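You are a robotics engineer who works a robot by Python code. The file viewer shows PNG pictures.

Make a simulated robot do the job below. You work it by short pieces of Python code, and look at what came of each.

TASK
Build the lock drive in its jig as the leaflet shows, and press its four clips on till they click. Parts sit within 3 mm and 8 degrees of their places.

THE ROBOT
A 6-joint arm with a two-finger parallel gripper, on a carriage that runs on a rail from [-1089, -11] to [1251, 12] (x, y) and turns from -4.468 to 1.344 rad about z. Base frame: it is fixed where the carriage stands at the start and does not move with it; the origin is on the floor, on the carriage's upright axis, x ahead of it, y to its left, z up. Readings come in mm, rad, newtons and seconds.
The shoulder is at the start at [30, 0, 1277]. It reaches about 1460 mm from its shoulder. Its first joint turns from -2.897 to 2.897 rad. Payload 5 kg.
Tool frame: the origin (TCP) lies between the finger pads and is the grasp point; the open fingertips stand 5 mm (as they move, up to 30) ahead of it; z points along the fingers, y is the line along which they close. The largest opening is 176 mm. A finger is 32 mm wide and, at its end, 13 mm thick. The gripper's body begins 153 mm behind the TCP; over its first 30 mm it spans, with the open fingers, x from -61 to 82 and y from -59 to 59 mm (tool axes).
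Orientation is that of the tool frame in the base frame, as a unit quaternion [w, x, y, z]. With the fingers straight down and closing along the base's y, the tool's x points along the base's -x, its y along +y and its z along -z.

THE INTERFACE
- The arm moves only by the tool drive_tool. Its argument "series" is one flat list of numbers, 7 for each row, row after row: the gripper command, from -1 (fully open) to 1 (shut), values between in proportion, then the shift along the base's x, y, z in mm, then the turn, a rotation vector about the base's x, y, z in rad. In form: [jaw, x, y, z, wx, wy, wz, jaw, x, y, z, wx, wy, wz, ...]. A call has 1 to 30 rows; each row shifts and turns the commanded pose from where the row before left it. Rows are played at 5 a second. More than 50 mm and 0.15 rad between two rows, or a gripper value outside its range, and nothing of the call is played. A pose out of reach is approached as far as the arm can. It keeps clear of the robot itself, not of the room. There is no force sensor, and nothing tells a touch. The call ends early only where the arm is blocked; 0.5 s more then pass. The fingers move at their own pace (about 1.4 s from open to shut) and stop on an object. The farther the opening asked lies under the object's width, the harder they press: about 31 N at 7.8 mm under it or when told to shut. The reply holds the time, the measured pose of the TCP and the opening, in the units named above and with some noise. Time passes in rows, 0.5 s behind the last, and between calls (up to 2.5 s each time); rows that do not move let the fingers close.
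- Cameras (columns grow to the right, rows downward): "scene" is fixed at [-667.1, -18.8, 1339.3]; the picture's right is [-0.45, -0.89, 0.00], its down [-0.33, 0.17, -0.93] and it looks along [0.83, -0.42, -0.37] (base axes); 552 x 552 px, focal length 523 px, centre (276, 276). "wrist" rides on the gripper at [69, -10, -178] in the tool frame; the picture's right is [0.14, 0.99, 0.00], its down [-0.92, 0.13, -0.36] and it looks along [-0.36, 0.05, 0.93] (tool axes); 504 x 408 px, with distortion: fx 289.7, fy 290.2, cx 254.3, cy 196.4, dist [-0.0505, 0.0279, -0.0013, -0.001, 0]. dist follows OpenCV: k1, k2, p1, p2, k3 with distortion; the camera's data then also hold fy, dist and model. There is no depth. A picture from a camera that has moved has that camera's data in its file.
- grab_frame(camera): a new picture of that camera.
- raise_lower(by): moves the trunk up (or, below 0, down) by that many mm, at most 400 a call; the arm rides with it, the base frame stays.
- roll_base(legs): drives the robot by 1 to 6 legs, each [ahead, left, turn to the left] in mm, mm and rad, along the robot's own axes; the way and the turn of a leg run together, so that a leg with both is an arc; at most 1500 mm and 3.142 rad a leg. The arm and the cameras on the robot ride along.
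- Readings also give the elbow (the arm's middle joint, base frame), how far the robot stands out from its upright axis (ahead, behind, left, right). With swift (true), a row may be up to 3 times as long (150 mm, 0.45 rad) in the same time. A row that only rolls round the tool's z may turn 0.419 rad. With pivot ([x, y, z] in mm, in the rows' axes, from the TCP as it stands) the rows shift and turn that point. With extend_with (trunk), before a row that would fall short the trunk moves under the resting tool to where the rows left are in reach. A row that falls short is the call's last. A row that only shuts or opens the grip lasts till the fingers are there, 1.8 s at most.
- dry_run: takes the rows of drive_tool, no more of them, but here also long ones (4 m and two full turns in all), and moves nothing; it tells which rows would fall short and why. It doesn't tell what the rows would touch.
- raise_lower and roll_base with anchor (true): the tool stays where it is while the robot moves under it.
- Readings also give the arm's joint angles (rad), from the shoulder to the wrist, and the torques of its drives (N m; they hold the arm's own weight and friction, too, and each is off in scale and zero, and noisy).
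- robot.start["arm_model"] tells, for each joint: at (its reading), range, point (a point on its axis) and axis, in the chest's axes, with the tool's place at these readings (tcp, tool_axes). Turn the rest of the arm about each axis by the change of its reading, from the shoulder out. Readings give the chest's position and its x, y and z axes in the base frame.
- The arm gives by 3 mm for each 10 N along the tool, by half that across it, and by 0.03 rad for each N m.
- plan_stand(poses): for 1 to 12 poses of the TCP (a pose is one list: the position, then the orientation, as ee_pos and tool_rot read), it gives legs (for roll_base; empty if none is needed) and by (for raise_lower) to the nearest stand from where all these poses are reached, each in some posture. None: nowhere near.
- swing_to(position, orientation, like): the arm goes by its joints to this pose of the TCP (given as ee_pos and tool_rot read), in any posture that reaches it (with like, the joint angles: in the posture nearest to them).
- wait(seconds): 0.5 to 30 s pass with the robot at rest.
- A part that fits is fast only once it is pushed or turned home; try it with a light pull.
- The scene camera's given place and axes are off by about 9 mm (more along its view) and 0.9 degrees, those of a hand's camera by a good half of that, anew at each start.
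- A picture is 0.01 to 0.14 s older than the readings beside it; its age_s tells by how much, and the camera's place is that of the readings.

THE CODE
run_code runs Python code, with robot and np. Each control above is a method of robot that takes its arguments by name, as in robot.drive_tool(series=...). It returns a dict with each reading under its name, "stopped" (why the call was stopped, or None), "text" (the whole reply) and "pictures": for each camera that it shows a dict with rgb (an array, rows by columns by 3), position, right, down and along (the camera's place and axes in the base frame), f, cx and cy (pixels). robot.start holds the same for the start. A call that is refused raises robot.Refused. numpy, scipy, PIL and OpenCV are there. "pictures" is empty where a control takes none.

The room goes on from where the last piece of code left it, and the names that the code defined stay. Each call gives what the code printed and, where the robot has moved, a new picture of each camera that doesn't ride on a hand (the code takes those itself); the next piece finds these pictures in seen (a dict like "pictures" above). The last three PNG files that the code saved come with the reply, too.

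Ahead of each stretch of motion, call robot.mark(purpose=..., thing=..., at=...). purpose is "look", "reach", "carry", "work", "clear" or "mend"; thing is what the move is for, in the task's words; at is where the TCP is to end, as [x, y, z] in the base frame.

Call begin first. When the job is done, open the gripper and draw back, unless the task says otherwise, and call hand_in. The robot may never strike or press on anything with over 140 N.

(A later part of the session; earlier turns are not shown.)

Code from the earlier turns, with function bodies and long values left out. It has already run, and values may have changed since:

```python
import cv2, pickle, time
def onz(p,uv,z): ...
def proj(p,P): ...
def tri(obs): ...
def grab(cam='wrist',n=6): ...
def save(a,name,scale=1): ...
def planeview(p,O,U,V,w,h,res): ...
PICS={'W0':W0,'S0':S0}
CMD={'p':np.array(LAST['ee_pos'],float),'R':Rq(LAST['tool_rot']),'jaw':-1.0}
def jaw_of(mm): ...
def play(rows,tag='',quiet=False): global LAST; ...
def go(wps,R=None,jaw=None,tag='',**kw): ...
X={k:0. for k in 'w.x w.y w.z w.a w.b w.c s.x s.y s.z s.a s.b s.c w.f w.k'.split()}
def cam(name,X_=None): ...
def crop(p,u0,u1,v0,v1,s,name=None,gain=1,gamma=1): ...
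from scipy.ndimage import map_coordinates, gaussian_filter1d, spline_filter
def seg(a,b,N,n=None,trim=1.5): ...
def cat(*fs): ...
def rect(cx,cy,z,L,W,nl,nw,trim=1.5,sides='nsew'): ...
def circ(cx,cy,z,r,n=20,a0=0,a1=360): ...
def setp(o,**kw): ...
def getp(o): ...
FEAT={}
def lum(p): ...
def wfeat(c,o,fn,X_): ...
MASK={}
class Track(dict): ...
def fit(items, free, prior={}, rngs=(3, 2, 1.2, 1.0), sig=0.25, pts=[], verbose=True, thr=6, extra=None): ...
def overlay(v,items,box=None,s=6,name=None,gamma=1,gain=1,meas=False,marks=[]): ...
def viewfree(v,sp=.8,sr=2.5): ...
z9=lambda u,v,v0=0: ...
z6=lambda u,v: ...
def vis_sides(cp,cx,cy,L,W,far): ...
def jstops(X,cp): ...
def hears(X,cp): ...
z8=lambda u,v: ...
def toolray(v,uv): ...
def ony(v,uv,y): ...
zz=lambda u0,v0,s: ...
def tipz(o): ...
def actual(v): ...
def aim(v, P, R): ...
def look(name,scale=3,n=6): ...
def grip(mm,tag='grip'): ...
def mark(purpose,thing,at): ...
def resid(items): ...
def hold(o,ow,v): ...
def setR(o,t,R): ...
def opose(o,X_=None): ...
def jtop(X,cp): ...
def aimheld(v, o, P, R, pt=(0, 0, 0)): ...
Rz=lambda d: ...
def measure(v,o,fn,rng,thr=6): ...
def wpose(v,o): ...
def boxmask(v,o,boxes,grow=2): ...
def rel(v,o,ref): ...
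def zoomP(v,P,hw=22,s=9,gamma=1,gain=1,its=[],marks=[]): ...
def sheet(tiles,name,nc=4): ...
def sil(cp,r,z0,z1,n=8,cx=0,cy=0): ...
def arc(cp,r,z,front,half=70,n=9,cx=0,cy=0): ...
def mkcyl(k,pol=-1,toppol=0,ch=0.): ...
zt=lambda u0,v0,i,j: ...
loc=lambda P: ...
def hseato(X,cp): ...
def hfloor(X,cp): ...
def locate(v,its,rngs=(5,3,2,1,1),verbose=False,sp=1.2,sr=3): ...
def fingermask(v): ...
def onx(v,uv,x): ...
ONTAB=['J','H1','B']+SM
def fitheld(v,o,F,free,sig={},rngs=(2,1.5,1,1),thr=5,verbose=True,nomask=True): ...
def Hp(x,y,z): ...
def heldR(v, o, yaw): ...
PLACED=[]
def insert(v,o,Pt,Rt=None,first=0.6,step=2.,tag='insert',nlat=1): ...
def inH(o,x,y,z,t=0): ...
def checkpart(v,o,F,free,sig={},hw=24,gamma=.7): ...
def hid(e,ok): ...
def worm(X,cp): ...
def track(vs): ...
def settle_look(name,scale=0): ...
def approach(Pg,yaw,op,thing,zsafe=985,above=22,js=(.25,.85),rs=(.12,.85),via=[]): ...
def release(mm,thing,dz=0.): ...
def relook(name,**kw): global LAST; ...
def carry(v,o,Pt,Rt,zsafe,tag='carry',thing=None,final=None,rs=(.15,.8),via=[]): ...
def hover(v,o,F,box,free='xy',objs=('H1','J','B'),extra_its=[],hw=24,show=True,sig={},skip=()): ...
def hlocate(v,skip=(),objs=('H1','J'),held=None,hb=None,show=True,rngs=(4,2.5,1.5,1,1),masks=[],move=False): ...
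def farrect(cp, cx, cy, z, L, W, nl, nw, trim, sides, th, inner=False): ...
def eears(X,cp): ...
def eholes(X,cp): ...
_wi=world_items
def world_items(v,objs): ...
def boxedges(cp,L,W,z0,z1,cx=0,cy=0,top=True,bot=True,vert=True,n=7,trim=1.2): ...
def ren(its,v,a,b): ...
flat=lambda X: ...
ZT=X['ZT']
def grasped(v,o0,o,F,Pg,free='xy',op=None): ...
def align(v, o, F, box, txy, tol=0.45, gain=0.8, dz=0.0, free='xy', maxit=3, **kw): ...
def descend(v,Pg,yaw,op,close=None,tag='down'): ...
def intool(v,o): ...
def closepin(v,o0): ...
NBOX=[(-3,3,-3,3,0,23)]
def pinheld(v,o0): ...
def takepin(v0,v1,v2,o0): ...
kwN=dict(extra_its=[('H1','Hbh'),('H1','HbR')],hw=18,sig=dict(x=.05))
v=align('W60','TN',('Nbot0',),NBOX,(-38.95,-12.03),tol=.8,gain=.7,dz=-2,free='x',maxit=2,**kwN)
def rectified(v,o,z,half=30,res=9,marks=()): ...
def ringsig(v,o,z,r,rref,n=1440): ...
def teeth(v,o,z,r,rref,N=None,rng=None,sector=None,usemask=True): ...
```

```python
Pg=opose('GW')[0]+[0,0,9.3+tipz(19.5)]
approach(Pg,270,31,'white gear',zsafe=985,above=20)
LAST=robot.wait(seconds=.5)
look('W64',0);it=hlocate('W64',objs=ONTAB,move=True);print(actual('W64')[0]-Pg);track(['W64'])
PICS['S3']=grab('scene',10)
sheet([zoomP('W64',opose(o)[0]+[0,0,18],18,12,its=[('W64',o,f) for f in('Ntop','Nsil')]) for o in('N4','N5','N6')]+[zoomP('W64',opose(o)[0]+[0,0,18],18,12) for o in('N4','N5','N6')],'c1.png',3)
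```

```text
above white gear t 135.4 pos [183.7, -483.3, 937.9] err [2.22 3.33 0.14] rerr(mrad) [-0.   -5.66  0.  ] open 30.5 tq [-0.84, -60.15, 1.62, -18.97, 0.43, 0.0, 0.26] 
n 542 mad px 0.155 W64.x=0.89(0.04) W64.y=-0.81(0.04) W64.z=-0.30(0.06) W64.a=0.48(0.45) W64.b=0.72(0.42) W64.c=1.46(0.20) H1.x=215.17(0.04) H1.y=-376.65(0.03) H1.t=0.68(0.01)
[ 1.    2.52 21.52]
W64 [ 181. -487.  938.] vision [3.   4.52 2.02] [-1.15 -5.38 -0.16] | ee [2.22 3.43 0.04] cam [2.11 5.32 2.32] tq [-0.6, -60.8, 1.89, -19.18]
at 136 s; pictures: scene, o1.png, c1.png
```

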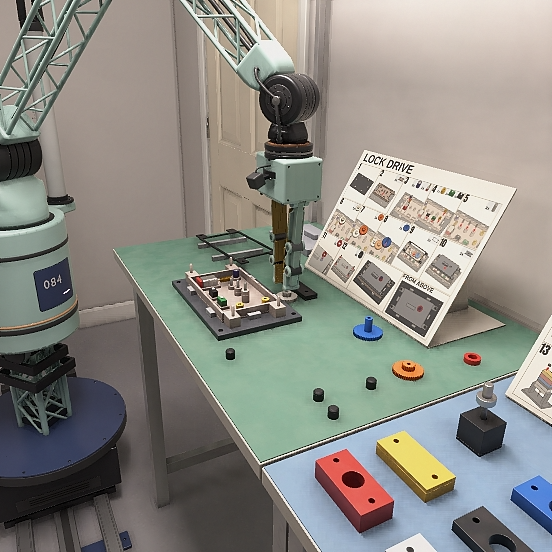

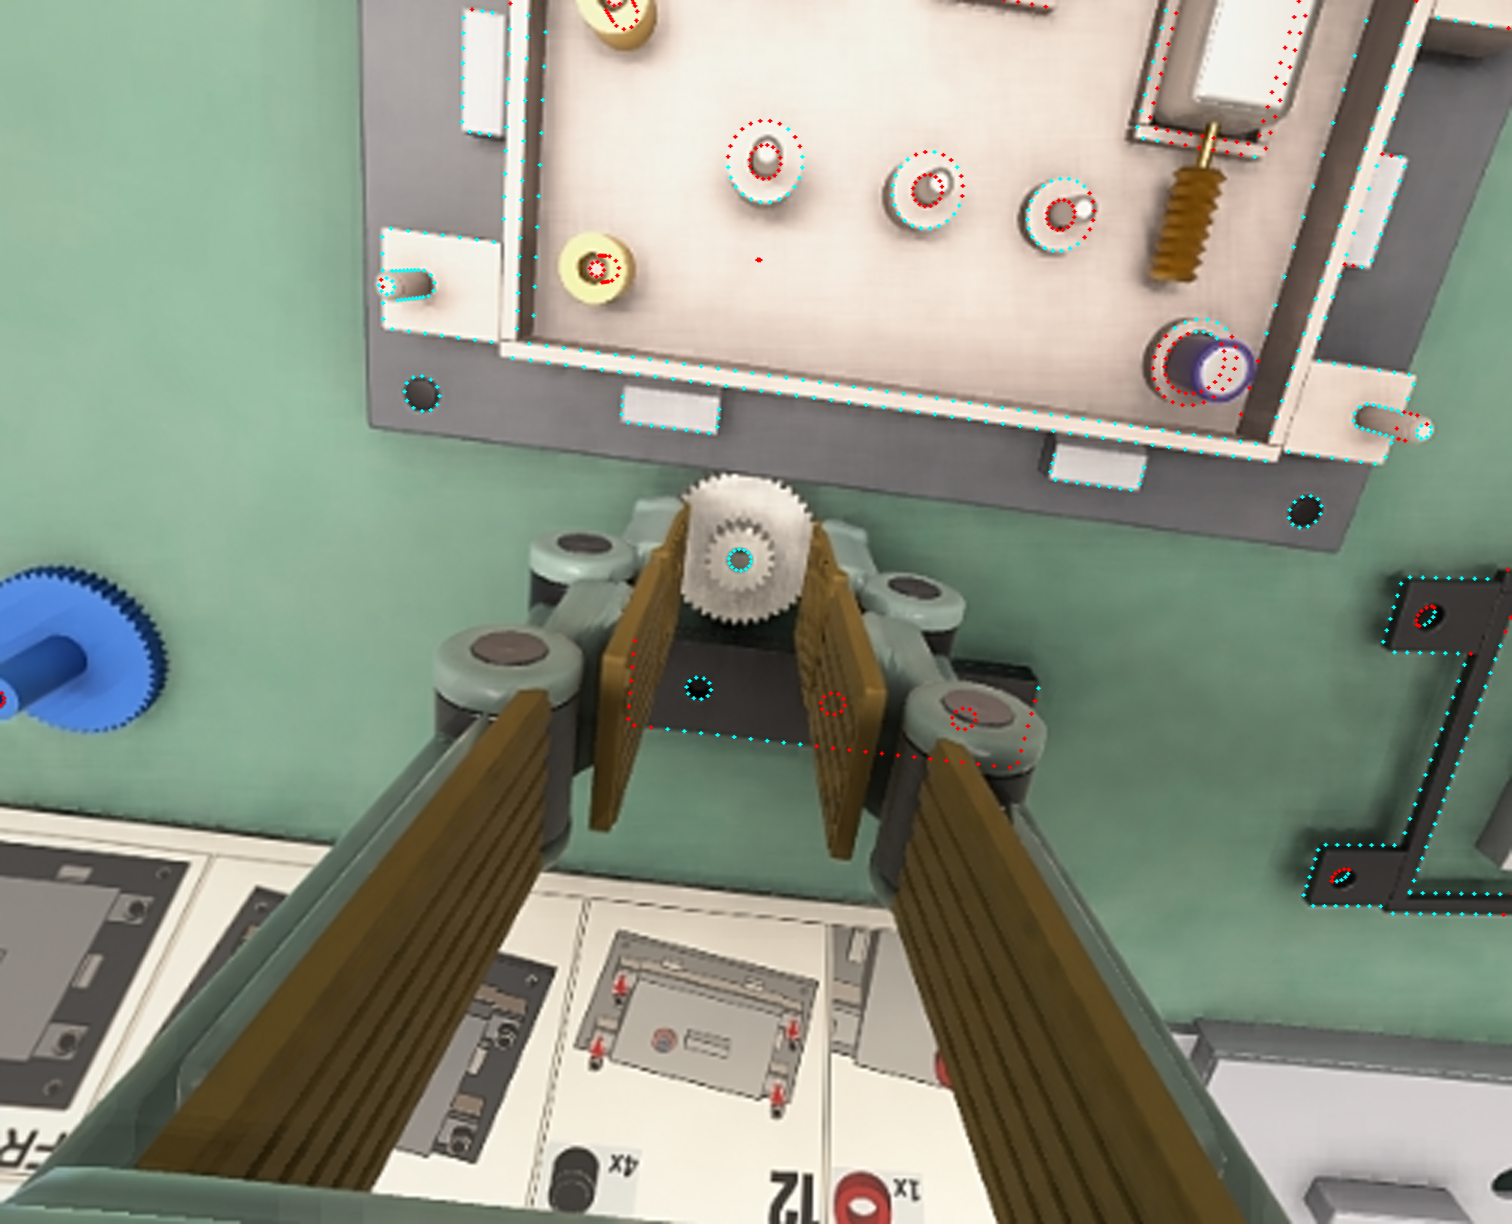

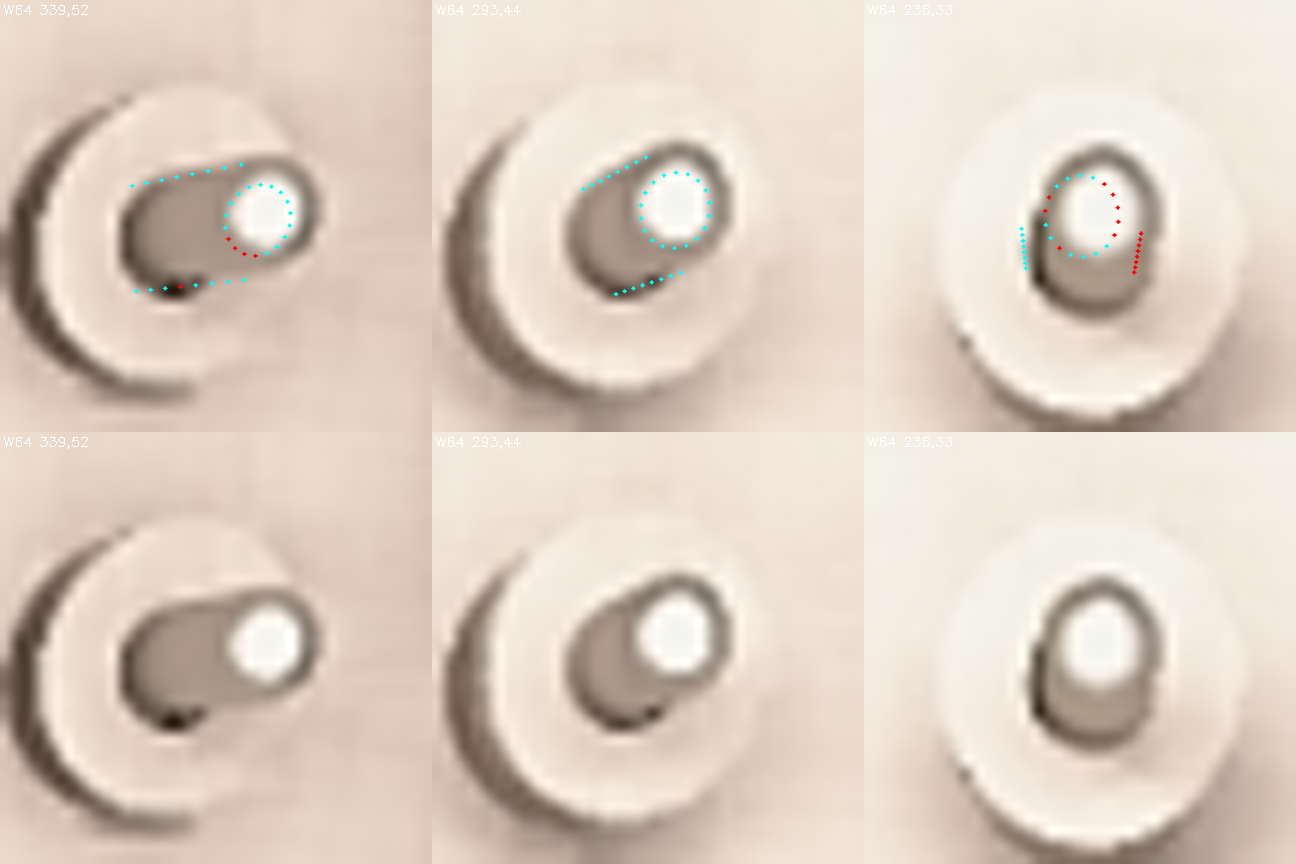

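```python
TIP={}
for o,(x,z) in dict(N4=(30,-16),N5=(-3,-7.7),N6=(-39,.9)).items():
    inH(o,x,-12,z);fitheld('W64',o,('Ntop',),'xy',dict(x=2,y=2),rngs=(2.5,1.5,1,1),verbose=False);TIP[o]=rel('W64',o,'H1')[0][:2];print(o,TIP[o])
def takeround(v0,v1,v2,o0,o,F,yaw,op,close,width,ztol=1.2):
    descend(v0,Pg,yaw,op)
    look(v1,0);hlocate(v1,objs=ONTAB,show=False);p=intool(v1,o0);e=actual(v1)[0]-Pg;print('in tool',p,'err',e)
    d=cam(v1)['Rt']@np.array([0,(p[1]+.12)*.9,0]);dz=-e[2]*.8 if abs(e[2])>ztol else 0
    play([[jaw_of(width+3.5),d[0],d[1],dz,0,0,0],[jaw_of(width+3.5),0,0,0,0,0,0],[jaw_of(close),0,0,0,0,0,0]] if dz else [[jaw_of(width+3.5),d[0],d[1],0,0,0,0],[jaw_of(close),0,0,0,0,0,0]],'grip')
    grasped(v2,o0,o,F,Pg,'xy',width)
takeround('W64','W65','W66','GW','TW',('Vhole',),270,28,10,19.3)
print(teeth('W66','TW',6.3,22,18,44,usemask=True))
sheet([rectified('W66','TW',6.3,marks=(22,)),rectified('W66','TW',X['V.h'],marks=(9,3.25))],'c1.png',2)
```

```text
N4 [ 30.11 -11.46]
N5 [ -3.19 -11.55]
N6 [-38.7  -11.63]
down t 137.0 pos [181.8, -485.5, 919.7] err [0.83 2.39 1.14] rerr(mrad) [ 0.84 -9.76  2.74] open 28.7 tq [-0.97, -61.43, 1.8, -18.56, 0.36, 0.05, 0.3] 
n 480 mad px 0.164 W65.x=-0.20(0.02) W65.y=-0.77(0.01) W65.z=-0.23(0.05) W65.a=-0.95(0.37) W65.b=0.20(0.37) W65.c=-1.22(0.12)
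in tool [ 0.09  0.47 40.43] err [-0.78 -0.09  1.84]
grip t 138.3 pos [183.1, -486.4, 918.5] err [1.6  1.49 1.42] rerr(mrad) [-3.4  -8.35  2.75] open 16.4 tq [-0.84, -61.15, 1.96, -18.59, 0.29, 0.08, 0.26] 
n 466 mad px 0.145 W66.x=1.29(0.02) W66.y=0.47(0.01) W66.z=0.25(0.06) W66.a=-0.23(0.38) W66.b=0.79(0.38) W66.c=1.12(0.12)
grasp err [ 0.55 -0.28  0.97]
{'x': np.float64(0.35), 'y': np.float64(-0.76), 'z': np.float64(39.55), 'a': np.float64(0.31), 'b': np.float64(-0.1), 't': np.float64(-89.99)}
n 13 mad px 0.304 TW.x=0.54(0.11) TW.y=-0.17(0.15)
Traceback (most recent call last):
  File "code81", line 11, in <module>
    takeround('W64','W65','W66','GW','TW',('Vhole',),270,28,10,19.3)
    ~~~~~~~~~^^^^^^^^^^^^^^^^^^^^^^^^^^^^^^^^^^^^^^^^^^^^^^^^^^^^^^^
  File "code81", line 10, in takeround
    grasped(v2,o0,o,F,Pg,'xy',width)
    ~~~~~~~^^^^^^^^^^^^^^^^^^^^^^^^^
  File "code61", line 9, in grasped
    if op is not None: assert abs(LAST['opening']-op)<1.8,LAST['opening']
                              ^^^^^^^^^^^^^^^^^^^^^^^^^^^
AssertionError: 16.4
at 138 s; pictures: scene, c2.png
```

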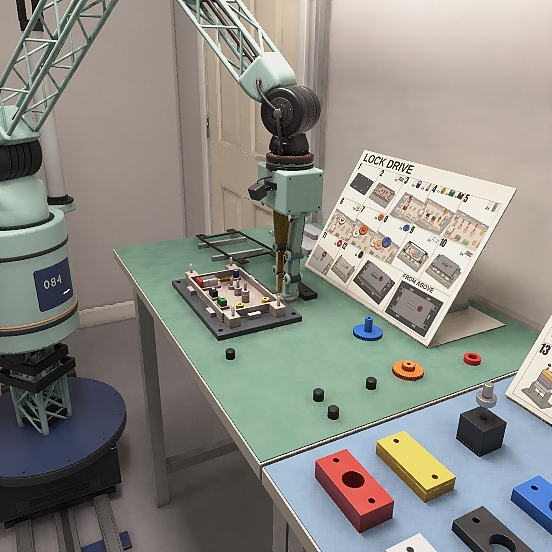

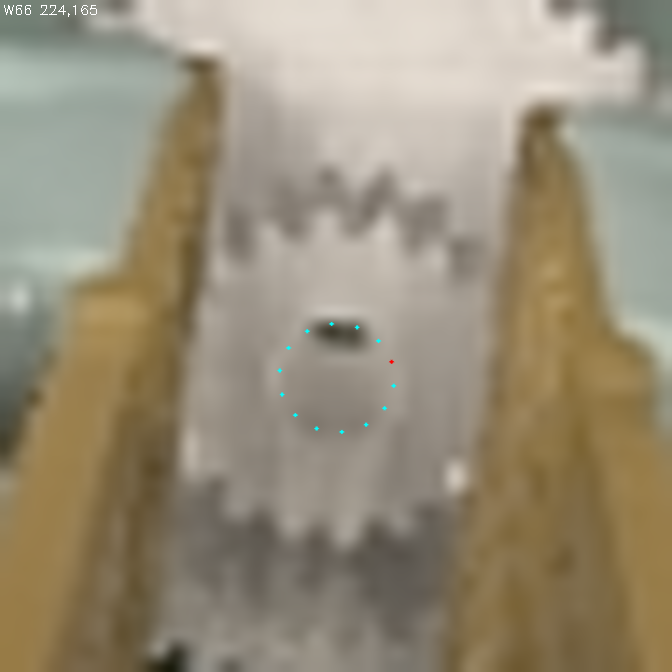

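```python
def rimcentre(v,o,z,r0,N,rref,secs):
    # radius of the strongest tooth pattern in each sector -> shift of the middle in the thing's frame
    rs=np.arange(r0-2,r0+2.01,.25);A=[];b=[]
    for sc_ in secs:
        am=np.array([teeth(v,o,z,r,rref,N,sector=(sc_,14))[1] for r in rs]);w=np.maximum(am-.4*am.max(),0)
        if am.max()<4: continue
        A.append([np.cos(np.radians(sc_)),np.sin(np.radians(sc_)),1]);b.append((w*rs).sum()/w.sum())
    return np.round(b,2)
print(getp('TW'))
for v,o in(('W49','GW'),('W64','GW'),('W65','GW'),('W66','TW')): print(v,rimcentre(v,o,6.3,22,44,18,[90,270]))
sheet([rectified('W66','TW',6.3,marks=(22,)),rectified('W66','TW',X['V.h'],marks=(9,3.25))],'c1.png',2)
```

```text
{'x': np.float64(0.54), 'y': np.float64(-0.17), 'z': np.float64(39.55), 'a': np.float64(0.31), 'b': np.float64(-0.1), 't': np.float64(-89.99)}
W49 [21.74 21.99]
W64 [21.23 22.5 ]
W65 [21.2  22.43]
W66 [20.95 22.88]
at 138 s; pictures: c1.png
```

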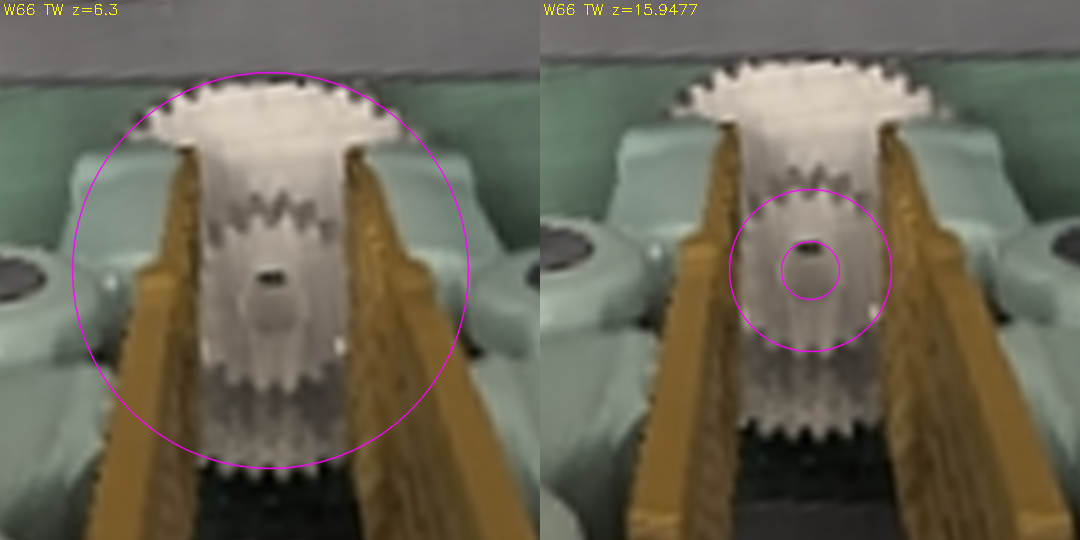

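```python
X['TW.x']=.33;X['TW.y']=-.12
def cylbox(r,z0,z1): return [(-r*np.cos(a),r*np.cos(a),-r*np.sin(a),r*np.sin(a),z0,z1) for a in np.radians([15,30,45,60,75])]
WBOX=cylbox(23.5,0,8)+[(-10,10,-10,10,0,16)]
carry('W66','TW',Hp(30.05,-11.7,10.3),heldR('W66','TW',270),948,thing='white gear',final=-18)
LAST=robot.wait(seconds=.5)
kwG=dict(extra_its=[('H1','Hbh')],hw=42,sig=dict(x=.03))
it=hover('W67','TW',('Vhole',),WBOX,'x',**kwG);print(rimcentre('W67','TW',7.6,22,44,18,[90,270]))
```

```text
carry t 140.4 pos [243.3, -388.5, 963.9] err [0.04 1.75 3.43] rerr(mrad) [-0.09 -3.71  0.32] open 16.4 tq [-1.34, -51.92, 1.84, -17.76, 0.47, 0.14, 0.31] 
n 14 mad px 0.501 TW.x=0.33(0.03)
n 646 mad px 0.175 W67.x=0.21(0.05) W67.y=-0.88(0.03) W67.z=-0.05(0.04) W67.a=0.09(0.44) W67.b=-1.03(0.55) W67.c=0.10(0.14)
in housing [ 30.28 -12.18  13.27] [ 0.07 -0.05 -0.65]
W67 [ 243. -390.  960.] vision [2.2  1.47 3.47] [ 2.23 -4.28 -2.26] | ee [0.04 1.65 3.53] cam [1.99 2.35 3.52] tq [-0.69, -51.82, 1.93, -17.65]
[22.01 21.28]
at 141 s; pictures: scene, o1.png, c1.png
```

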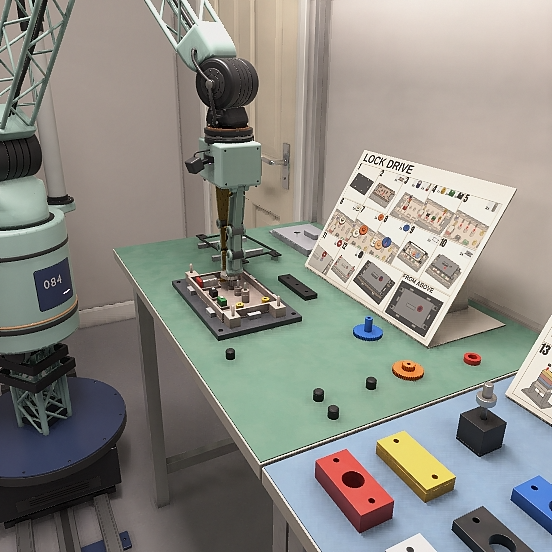

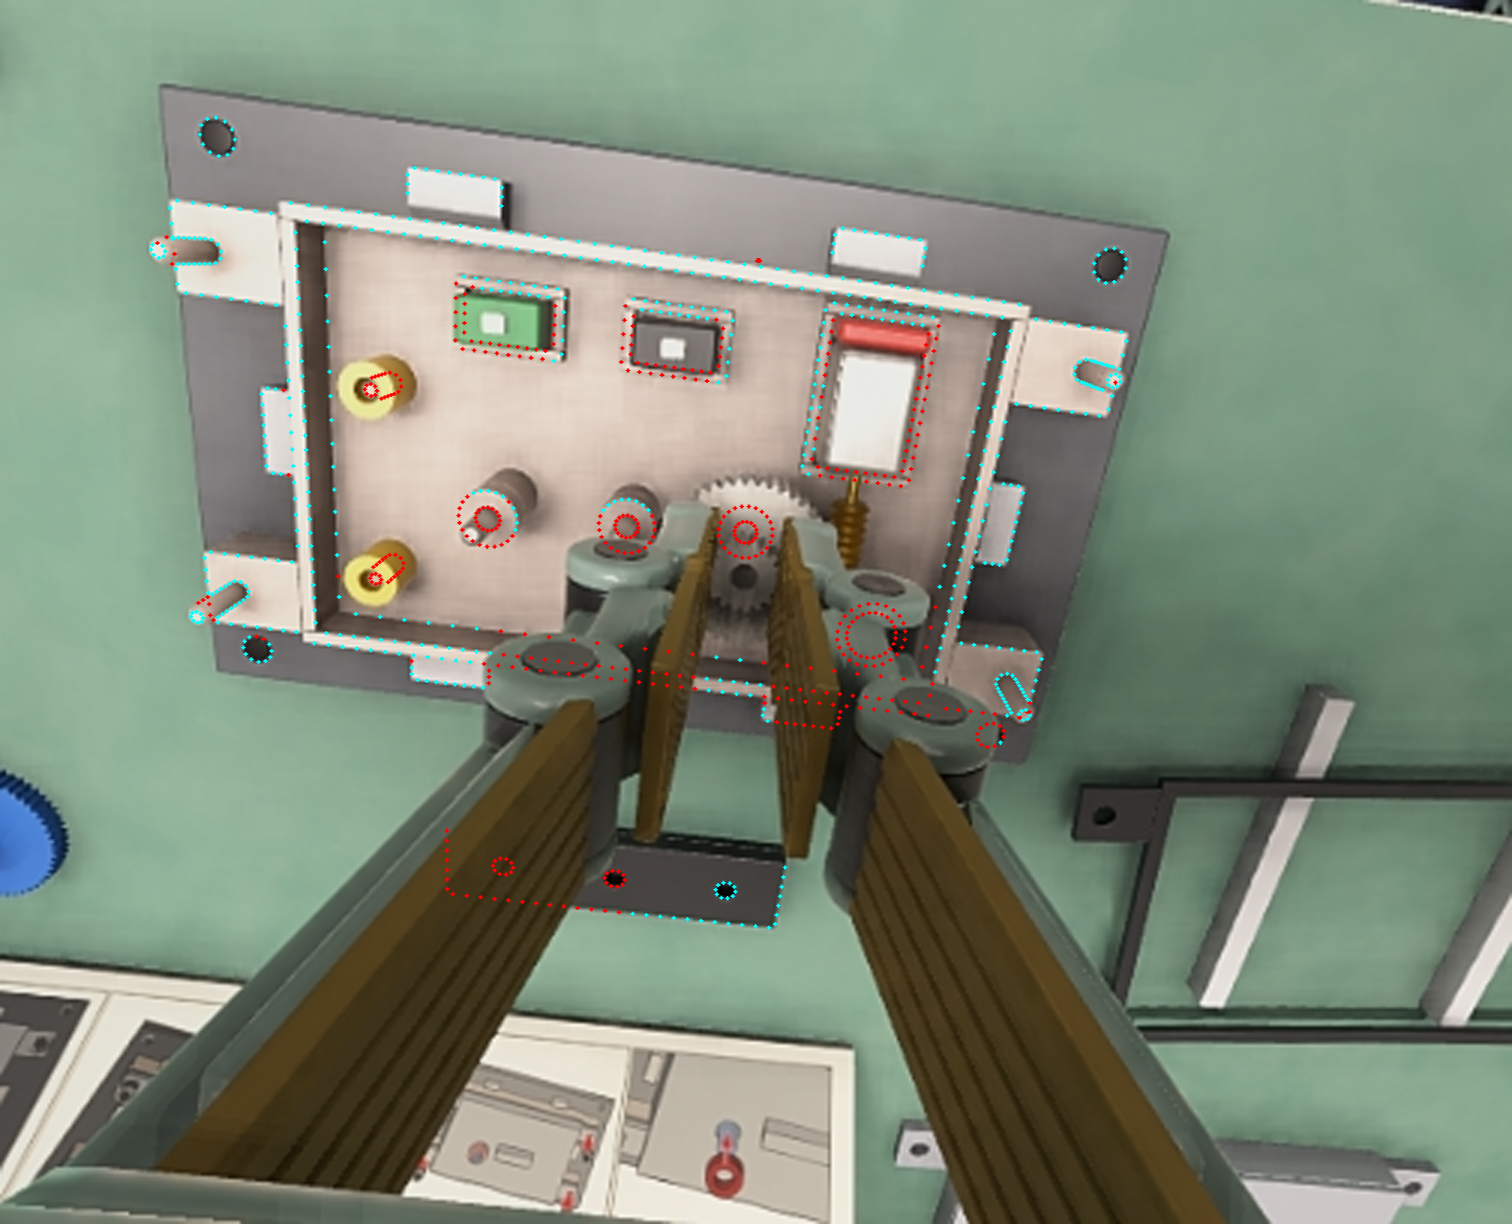

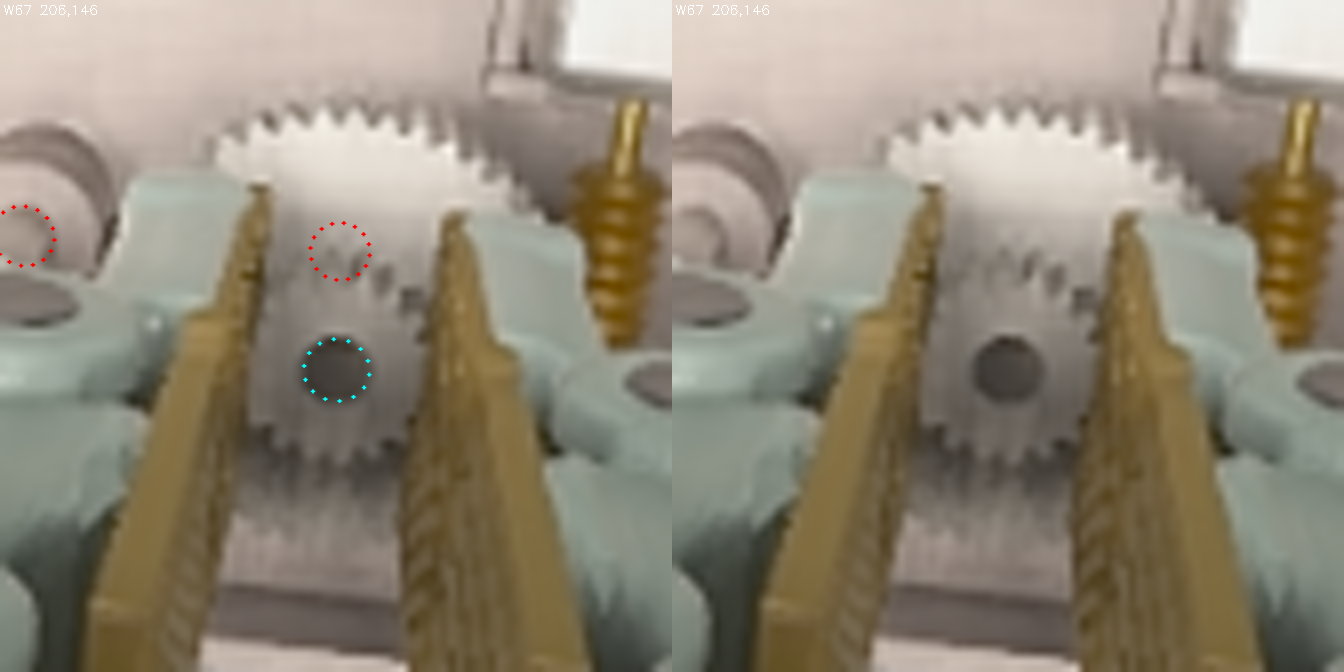

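```python
insert('W67','TW',Hp(30.05,-11.8,4.5),first=1.5,step=1.8)
it=hover('W68','TW',('Vhole',),WBOX,'x',show=False,**kwG)
p=rel('W68','TW','H1')[0];e=cam('W68')['t']-CMD['p']
assert p[2]<5.2 and LAST['joint torques'][1]<-50
insert('W68','TW',Hp(30,-12,-7.4),first=1.5,step=2.2)
it=hover('W69','TW',('Vhole',),WBOX,'x',show=False,**kwG)
```

```text
shift [-0.23  0.38 -8.77] turn [-0. -0.  0.]
insert t 142.3 pos [244.3, -390.0, 952.6] err [ 1.27 -0.13  0.9 ] rerr(mrad) [ 1.33 -5.12  0.33] open 16.4 tq [-0.48, -52.93, 1.77, -17.35, 0.47, -0.04, 0.24] 
n 14 mad px 0.508 TW.x=0.34(0.03)
n 654 mad px 0.181 W68.x=0.92(0.04) W68.y=0.23(0.02) W68.z=-0.42(0.04) W68.a=0.41(0.41) W68.b=-0.27(0.50) W68.c=0.21(0.14)
in housing [ 30.61 -12.42   2.42] [ 0.07  0.01 -0.64]
W68 [ 243. -390.  952.] vision [2.81 0.85 1.39] [ 2.29 -3.35 -2.18] | ee [ 1.27 -0.13  0.9 ] cam [1.89 0.62 1.81] tq [-0.48, -52.93, 1.77, -17.35]
shift [-0.62  0.41 -9.82] turn [-0.  0. -0.]
insert t 143.7 pos [244.4, -387.5, 942.5] err [1.99 1.96 0.62] rerr(mrad) [-1.5  -5.12  0.32] open 16.4 tq [-0.01, -52.73, 2.05, -16.45, 0.08, 0.32, 0.34] 
n 10 mad px 0.581 TW.x=0.35(0.03)
n 653 mad px 0.172 W69.x=0.76(0.03) W69.y=-0.11(0.02) W69.z=0.49(0.04) W69.a=0.04(0.37) W69.b=-0.05(0.45) W69.c=1.48(0.13)
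in housing [ 29.55 -10.77  -7.66] [-0.03 -0.06 -0.67]
W69 [ 242. -389.  942.] vision [2.29 2.14 1.13] [ 0.55 -4.52 -2.67] | ee [1.99 1.96 0.62] cam [1.53 2.25 0.64] tq [-0.01, -52.73, 2.05, -16.45]
at 144 s; pictures: scene, c1.png
```

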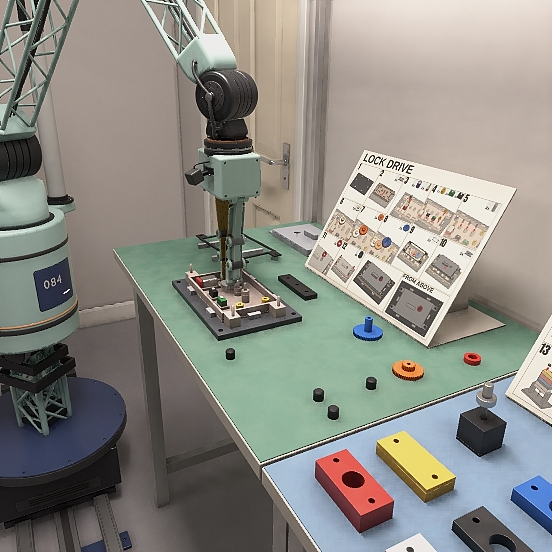

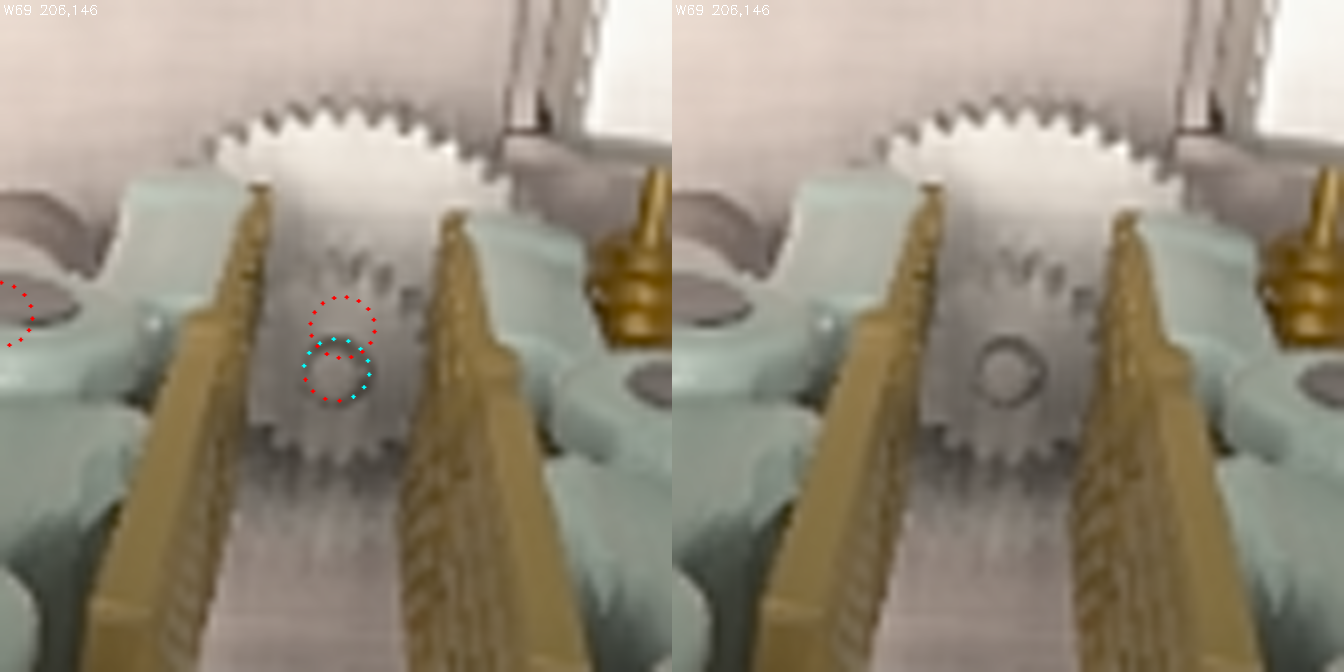

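```python
release(23,'white gear')
look('W70',0);it=hlocate('W70',objs=('H1','J','B'),show=False,move=True,masks=[('TW',WBOX)])
t,R=wpose('W70','TW');setR('GW1',t,R);X['GW1.a']=X['GW1.b']=0;P=Hp(30,-12,-7.75);setp('GW1',x=P[0],y=P[1],z=P[2]);PLACED.append(('GW1',WBOX))
print(teeth('W70','GW1',16,9,5.5,18),teeth('W70','GW1',7.6,22,18,44),getp('GW1'))
sheet([rectified('W70','GW1',7.6,marks=(22,)),rectified('W70','GW1',16,marks=(9,3.25))],'c1.png',2)
go([CMD['p']+[0,0,50]],None,None,'rise',acc=16)
Pg=opose('GO')[0]+[0,0,10+tipz(19)]
mark('reach','orange gear',Pg)
h=LAST['robot x, y, heading'][2];d=Rz(-np.degrees(h)).apply([-200,-2,0])
old=np.array(LAST['robot x, y, heading'])
LAST=robot.roll_base(legs=[[float(d[0]),float(d[1]),0]]);print(LAST['text'])
new_=np.array(LAST['robot x, y, heading']);print(CMD['p']+np.r_[(new_-old)[:2],0])
```

```text
release t 144.5 pos [244.4, -387.3, 942.6] err [1.99 2.16 0.72] rerr(mrad) [-1.5  -5.12  0.32] open 22.7 tq [-1.13, -51.8, 1.89, -17.26, 0.32, 0.15, 0.29] 
n 639 mad px 0.174 W70.x=0.79(0.05) W70.y=-0.11(0.04) W70.z=0.50(0.04) W70.a=-0.39(0.40) W70.b=0.30(0.47) W70.c=1.17(0.24) H1.x=215.19(0.03) H1.y=-376.60(0.03) H1.t=0.67(0.02)
(np.float64(15.008696815604509), np.float64(2.4281533800389288)) (np.float64(5.668902036521186), np.float64(6.650607531650412)) {'x': 245.32, 'y': -388.25, 'z': 903.37, 'a': 0, 'b': 0, 't': np.float64(-0.02)}
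rise t 145.8 pos [242.9, -388.1, 992.1] err [0.49 1.36 0.22] rerr(mrad) [-1.5  -5.12  0.32] open 22.7 tq [-0.75, -51.11, 1.92, -18.57, 0.37, 0.09, 0.32] 
time_s: 147.2
ee_pos: [38.1, -391.0, 990.8]
tool_rot: [0.006, 0.707, 0.708, 0.004]
opening: 22.7
joint angles: [0.154, 0.529, 0.0, 1.881, 0.014, 0.74, -1.026]
joint torques: [-4.3, -53.77, 1.91, -17.67, 0.55, 0.24, 0.27]
elbow: [332.1, -208.0, 1643.6]
trunk travel left (down, up): [-74.0, 276.0]
robot x, y, heading: [663.1, 10.9, -2.437]
stands out: [1604.0, 711.0, 629.0, 1381.0]
chest position: [663.1, 6.5, 1107.2]
chest axes: [[-0.7587, -0.6514, -0.0006], [0.6514, -0.7587, 0.0007], [-0.0009, 0.0001, 1.0]]
[  35.31 -389.36  991.88]
at 147 s; pictures: scene, c1.png
```

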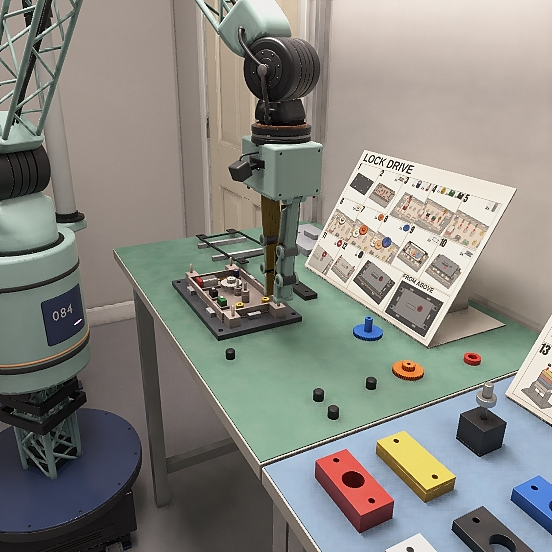

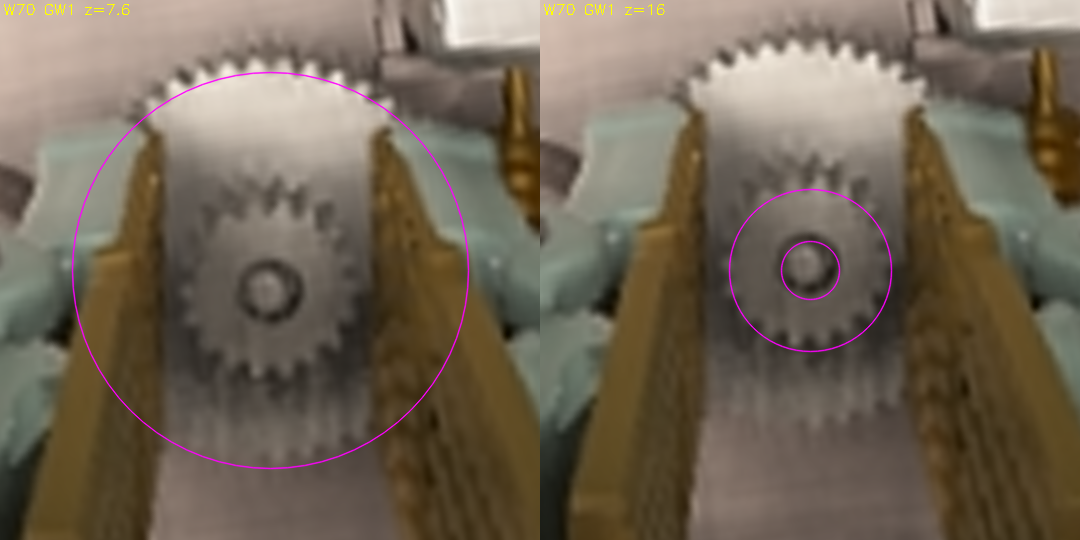

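```python
CMD['p']=CMD['p']+np.r_[(new_-old)[:2],0]
look('W71',0);it=hlocate('W71',objs=ONTAB,show=False,rngs=(6,4,2.5,1.5,1,1));track(['W71'])
e=cam('W71')['t']-CMD['p']
approach(Pg,270,32,'orange gear',zsafe=985,above=20)
LAST=robot.wait(seconds=.5)
look('W72',0);it=hlocate('W72',objs=ONTAB,rngs=(6,4,2.5,1.5,1,1));print(actual('W72')[0]-Pg);track(['W72'])
```

```text
n 634 mad px 0.154 W71.x=0.42(0.04) W71.y=-0.08(0.04) W71.z=0.53(0.04) W71.a=0.30(0.42) W71.b=-0.89(0.20) W71.c=0.69(0.09)
W71 [  35. -389.  992.] vision [ 3.84 -0.65 -0.  ] [  0.12 -12.17  -3.74] | ee [ 2.79 -1.64 -1.08] cam [ 3.42 -0.58 -0.53] tq [-4.3, -53.77, 1.91, -17.67]
above orange gear t 149.5 pos [-139.5, -532.5, 937.6] err [ 5.15 -1.04 -0.83] rerr(mrad) [ -1.41 -12.73   0.  ] open 31.7 tq [-0.57, -69.95, 1.81, -21.57, 0.52, 0.05, 0.29] 
n 46 mad px 0.264 W72.x=0.03(0.11) W72.y=-0.49(0.15) W72.z=-0.47(0.23) W72.a=-0.77(2.74) W72.b=0.94(2.11) W72.c=-1.12(0.74)
[ 3.18 -2.59 19.19]
W72 [-145. -531.  938.] vision [ 5.18 -0.59 -0.31] [-2.17 -7.9  -2.53] | ee [ 5.25 -1.04 -1.13] cam [ 5.14 -0.1   0.17] tq [-0.77, -70.75, 1.9, -21.48]
at 150 s; pictures: scene, o1.png
```

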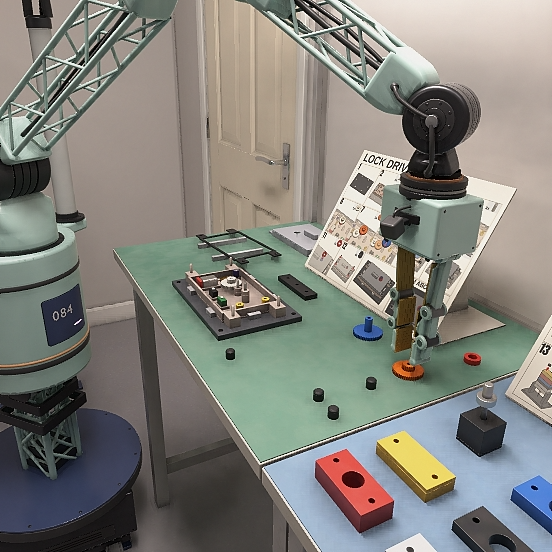

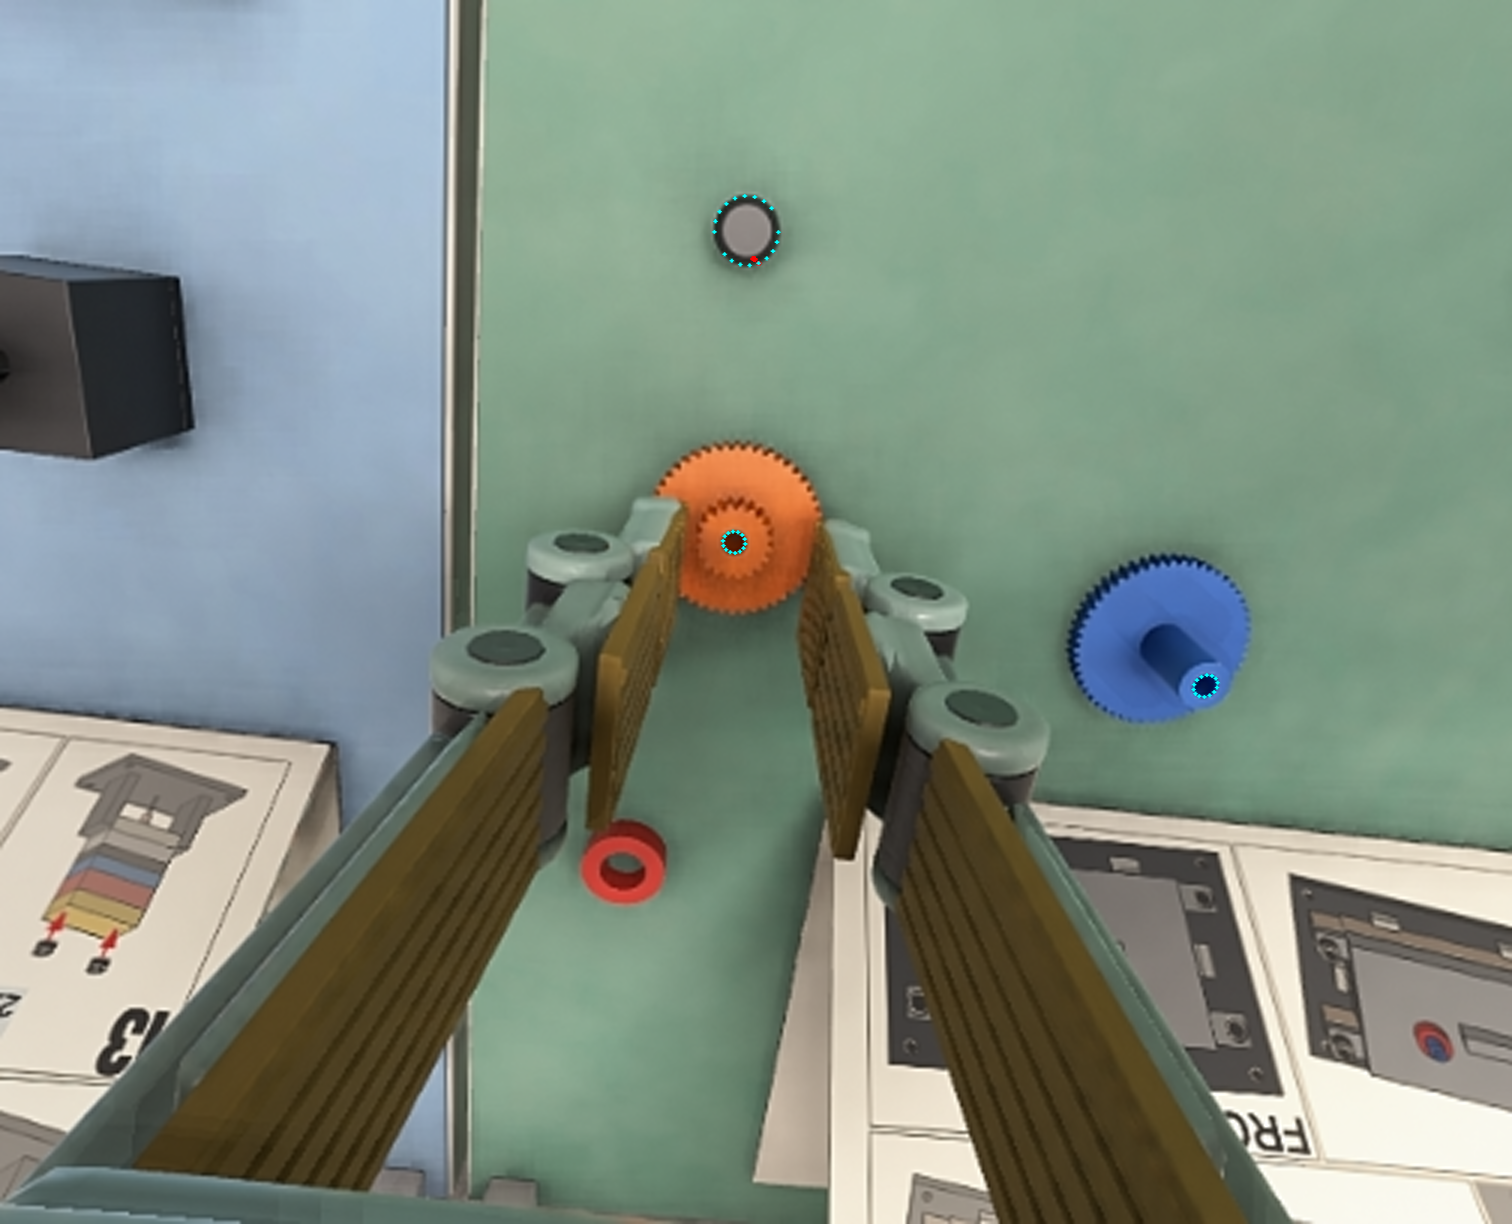

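```python
import inspect
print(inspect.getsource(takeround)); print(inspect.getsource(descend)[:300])
save(PICS['W72']['img'],'a.png',2)
print([k for k in FEAT if k[0] in 'OU'], getp('GO'), getp('GB'), {k:round(X[k],2) for k in X if k.startswith(('O.','U.'))})
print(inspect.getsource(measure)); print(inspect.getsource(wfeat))
```

```text
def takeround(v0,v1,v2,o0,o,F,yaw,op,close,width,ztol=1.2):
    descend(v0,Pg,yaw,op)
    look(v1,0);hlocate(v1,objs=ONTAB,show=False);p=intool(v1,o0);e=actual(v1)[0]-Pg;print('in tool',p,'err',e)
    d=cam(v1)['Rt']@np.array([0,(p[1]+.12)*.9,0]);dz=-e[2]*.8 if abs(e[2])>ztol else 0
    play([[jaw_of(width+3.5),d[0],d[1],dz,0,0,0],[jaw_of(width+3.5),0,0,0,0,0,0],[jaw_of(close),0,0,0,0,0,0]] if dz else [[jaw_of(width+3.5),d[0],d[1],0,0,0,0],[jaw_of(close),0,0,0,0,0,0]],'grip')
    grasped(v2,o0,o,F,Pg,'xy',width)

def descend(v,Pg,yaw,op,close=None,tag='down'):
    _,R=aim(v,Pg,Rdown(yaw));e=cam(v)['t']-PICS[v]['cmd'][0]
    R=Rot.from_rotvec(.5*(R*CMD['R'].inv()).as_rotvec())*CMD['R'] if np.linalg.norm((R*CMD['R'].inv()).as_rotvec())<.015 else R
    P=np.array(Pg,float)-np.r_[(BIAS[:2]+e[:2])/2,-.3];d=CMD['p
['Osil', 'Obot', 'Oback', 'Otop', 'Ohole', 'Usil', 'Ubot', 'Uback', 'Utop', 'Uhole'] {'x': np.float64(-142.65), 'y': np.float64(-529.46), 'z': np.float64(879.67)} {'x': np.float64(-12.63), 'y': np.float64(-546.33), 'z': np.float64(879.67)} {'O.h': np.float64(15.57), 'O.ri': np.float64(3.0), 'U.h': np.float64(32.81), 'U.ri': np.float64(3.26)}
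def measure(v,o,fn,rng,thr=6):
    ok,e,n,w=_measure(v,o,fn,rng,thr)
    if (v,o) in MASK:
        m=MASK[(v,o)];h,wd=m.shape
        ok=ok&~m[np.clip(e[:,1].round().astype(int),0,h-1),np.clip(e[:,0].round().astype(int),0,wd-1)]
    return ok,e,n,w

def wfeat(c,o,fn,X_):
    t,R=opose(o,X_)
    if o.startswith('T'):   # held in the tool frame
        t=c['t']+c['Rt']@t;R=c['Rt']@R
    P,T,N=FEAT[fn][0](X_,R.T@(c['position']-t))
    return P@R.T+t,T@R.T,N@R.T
at 150 s; pictures: a.png
```

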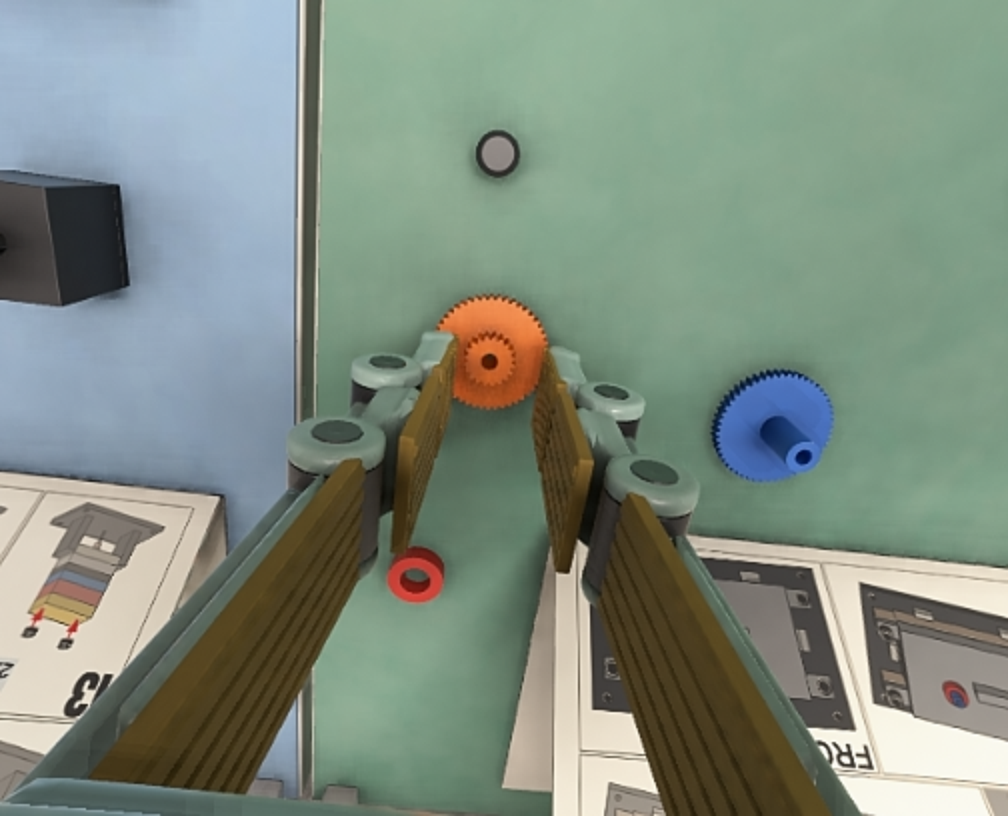

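```python
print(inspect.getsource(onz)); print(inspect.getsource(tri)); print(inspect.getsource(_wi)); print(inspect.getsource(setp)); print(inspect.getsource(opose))
P=onz('W72',[208,287],ZT+6) if 'ZT' in globals() else None
print(P)
vis=[]
for v in PICS:
    try:
        uv=proj(cam(v),P)[0];c=cam(v)
    except Exception as e: continue
    h,w=PICS[v]['img'].shape[:2]
    d=np.array(P)-c['position']
    if 10<uv[0]<w-10 and 10<uv[1]<h-10 and d@c['along']>0.6*np.linalg.norm(d): vis.append((v,uv.round(),round(np.linalg.norm(d))))
print(vis)
```

```text
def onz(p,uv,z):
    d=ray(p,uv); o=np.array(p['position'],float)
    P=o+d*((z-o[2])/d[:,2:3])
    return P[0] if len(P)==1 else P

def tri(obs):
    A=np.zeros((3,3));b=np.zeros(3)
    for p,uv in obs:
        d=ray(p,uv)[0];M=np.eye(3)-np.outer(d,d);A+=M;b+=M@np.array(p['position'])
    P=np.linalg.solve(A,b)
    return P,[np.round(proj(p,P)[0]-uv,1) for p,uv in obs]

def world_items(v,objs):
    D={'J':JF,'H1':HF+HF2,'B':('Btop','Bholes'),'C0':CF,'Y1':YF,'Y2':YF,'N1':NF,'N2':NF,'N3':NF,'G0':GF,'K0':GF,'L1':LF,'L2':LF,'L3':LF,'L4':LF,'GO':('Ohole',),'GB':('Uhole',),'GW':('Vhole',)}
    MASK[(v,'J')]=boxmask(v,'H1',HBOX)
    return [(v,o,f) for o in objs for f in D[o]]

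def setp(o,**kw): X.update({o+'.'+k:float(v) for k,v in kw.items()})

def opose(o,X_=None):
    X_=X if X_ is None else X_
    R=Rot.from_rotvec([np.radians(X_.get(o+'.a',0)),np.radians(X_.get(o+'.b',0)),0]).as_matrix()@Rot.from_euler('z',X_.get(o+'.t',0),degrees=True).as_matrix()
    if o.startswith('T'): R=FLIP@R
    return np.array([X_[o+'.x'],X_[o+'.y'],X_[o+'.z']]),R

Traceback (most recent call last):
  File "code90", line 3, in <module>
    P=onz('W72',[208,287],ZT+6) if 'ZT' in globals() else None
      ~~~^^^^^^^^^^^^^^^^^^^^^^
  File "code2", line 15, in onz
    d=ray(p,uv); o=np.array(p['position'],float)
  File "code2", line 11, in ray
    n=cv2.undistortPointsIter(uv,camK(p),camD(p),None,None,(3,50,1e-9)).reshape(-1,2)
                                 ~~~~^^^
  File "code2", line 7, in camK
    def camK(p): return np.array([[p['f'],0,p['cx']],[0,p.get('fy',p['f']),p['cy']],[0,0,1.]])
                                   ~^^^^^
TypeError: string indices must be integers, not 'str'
at 150 s; pictures: none, as the robot has not moved
```

```python
def visible(P,maxd=700):
    vis=[]
    for v in PICS:
        try:
            c=cam(v);uv=proj(c,P)[0]
        except Exception as e: continue
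        h,w=PICS[v]['img'].shape[:2]
        d=np.array(P)-c['position']
        if 10<uv[0]<w-10 and 10<uv[1]<h-10 and d@c['along']>0.6*np.linalg.norm(d) and np.linalg.norm(d)<maxd: vis.append((v,uv.round(),round(np.linalg.norm(d))))
    return vis
P=onz(cam('W72'),[208,287],ZT+6)
print(P);vis=visible(P,1200);print(vis)
sheet([zoomP(v,P,22,7,gamma=.8) for v,_,_ in vis[:20]],'a.png',5)
```

```text
[-163.52 -645.68  885.67]
[('S0', array([471., 358.]), 930), ('W1', array([161., 345.]), 800), ('W3', array([29., 68.]), 434), ('S1', array([471., 358.]), 930), ('W9', array([366., 346.]), 408), ('W10', array([379., 373.]), 382), ('W11', array([379., 372.]), 382), ('W15', array([432., 297.]), 378), ('S2', array([471., 358.]), 930), ('W16', array([445., 320.]), 351), ('W30', array([168., 395.]), 432), ('S3', array([471., 358.]), 930), ('W71', array([ 68., 332.]), 477), ('W72', array([208., 287.]), 298)]
at 150 s; pictures: a.png
```

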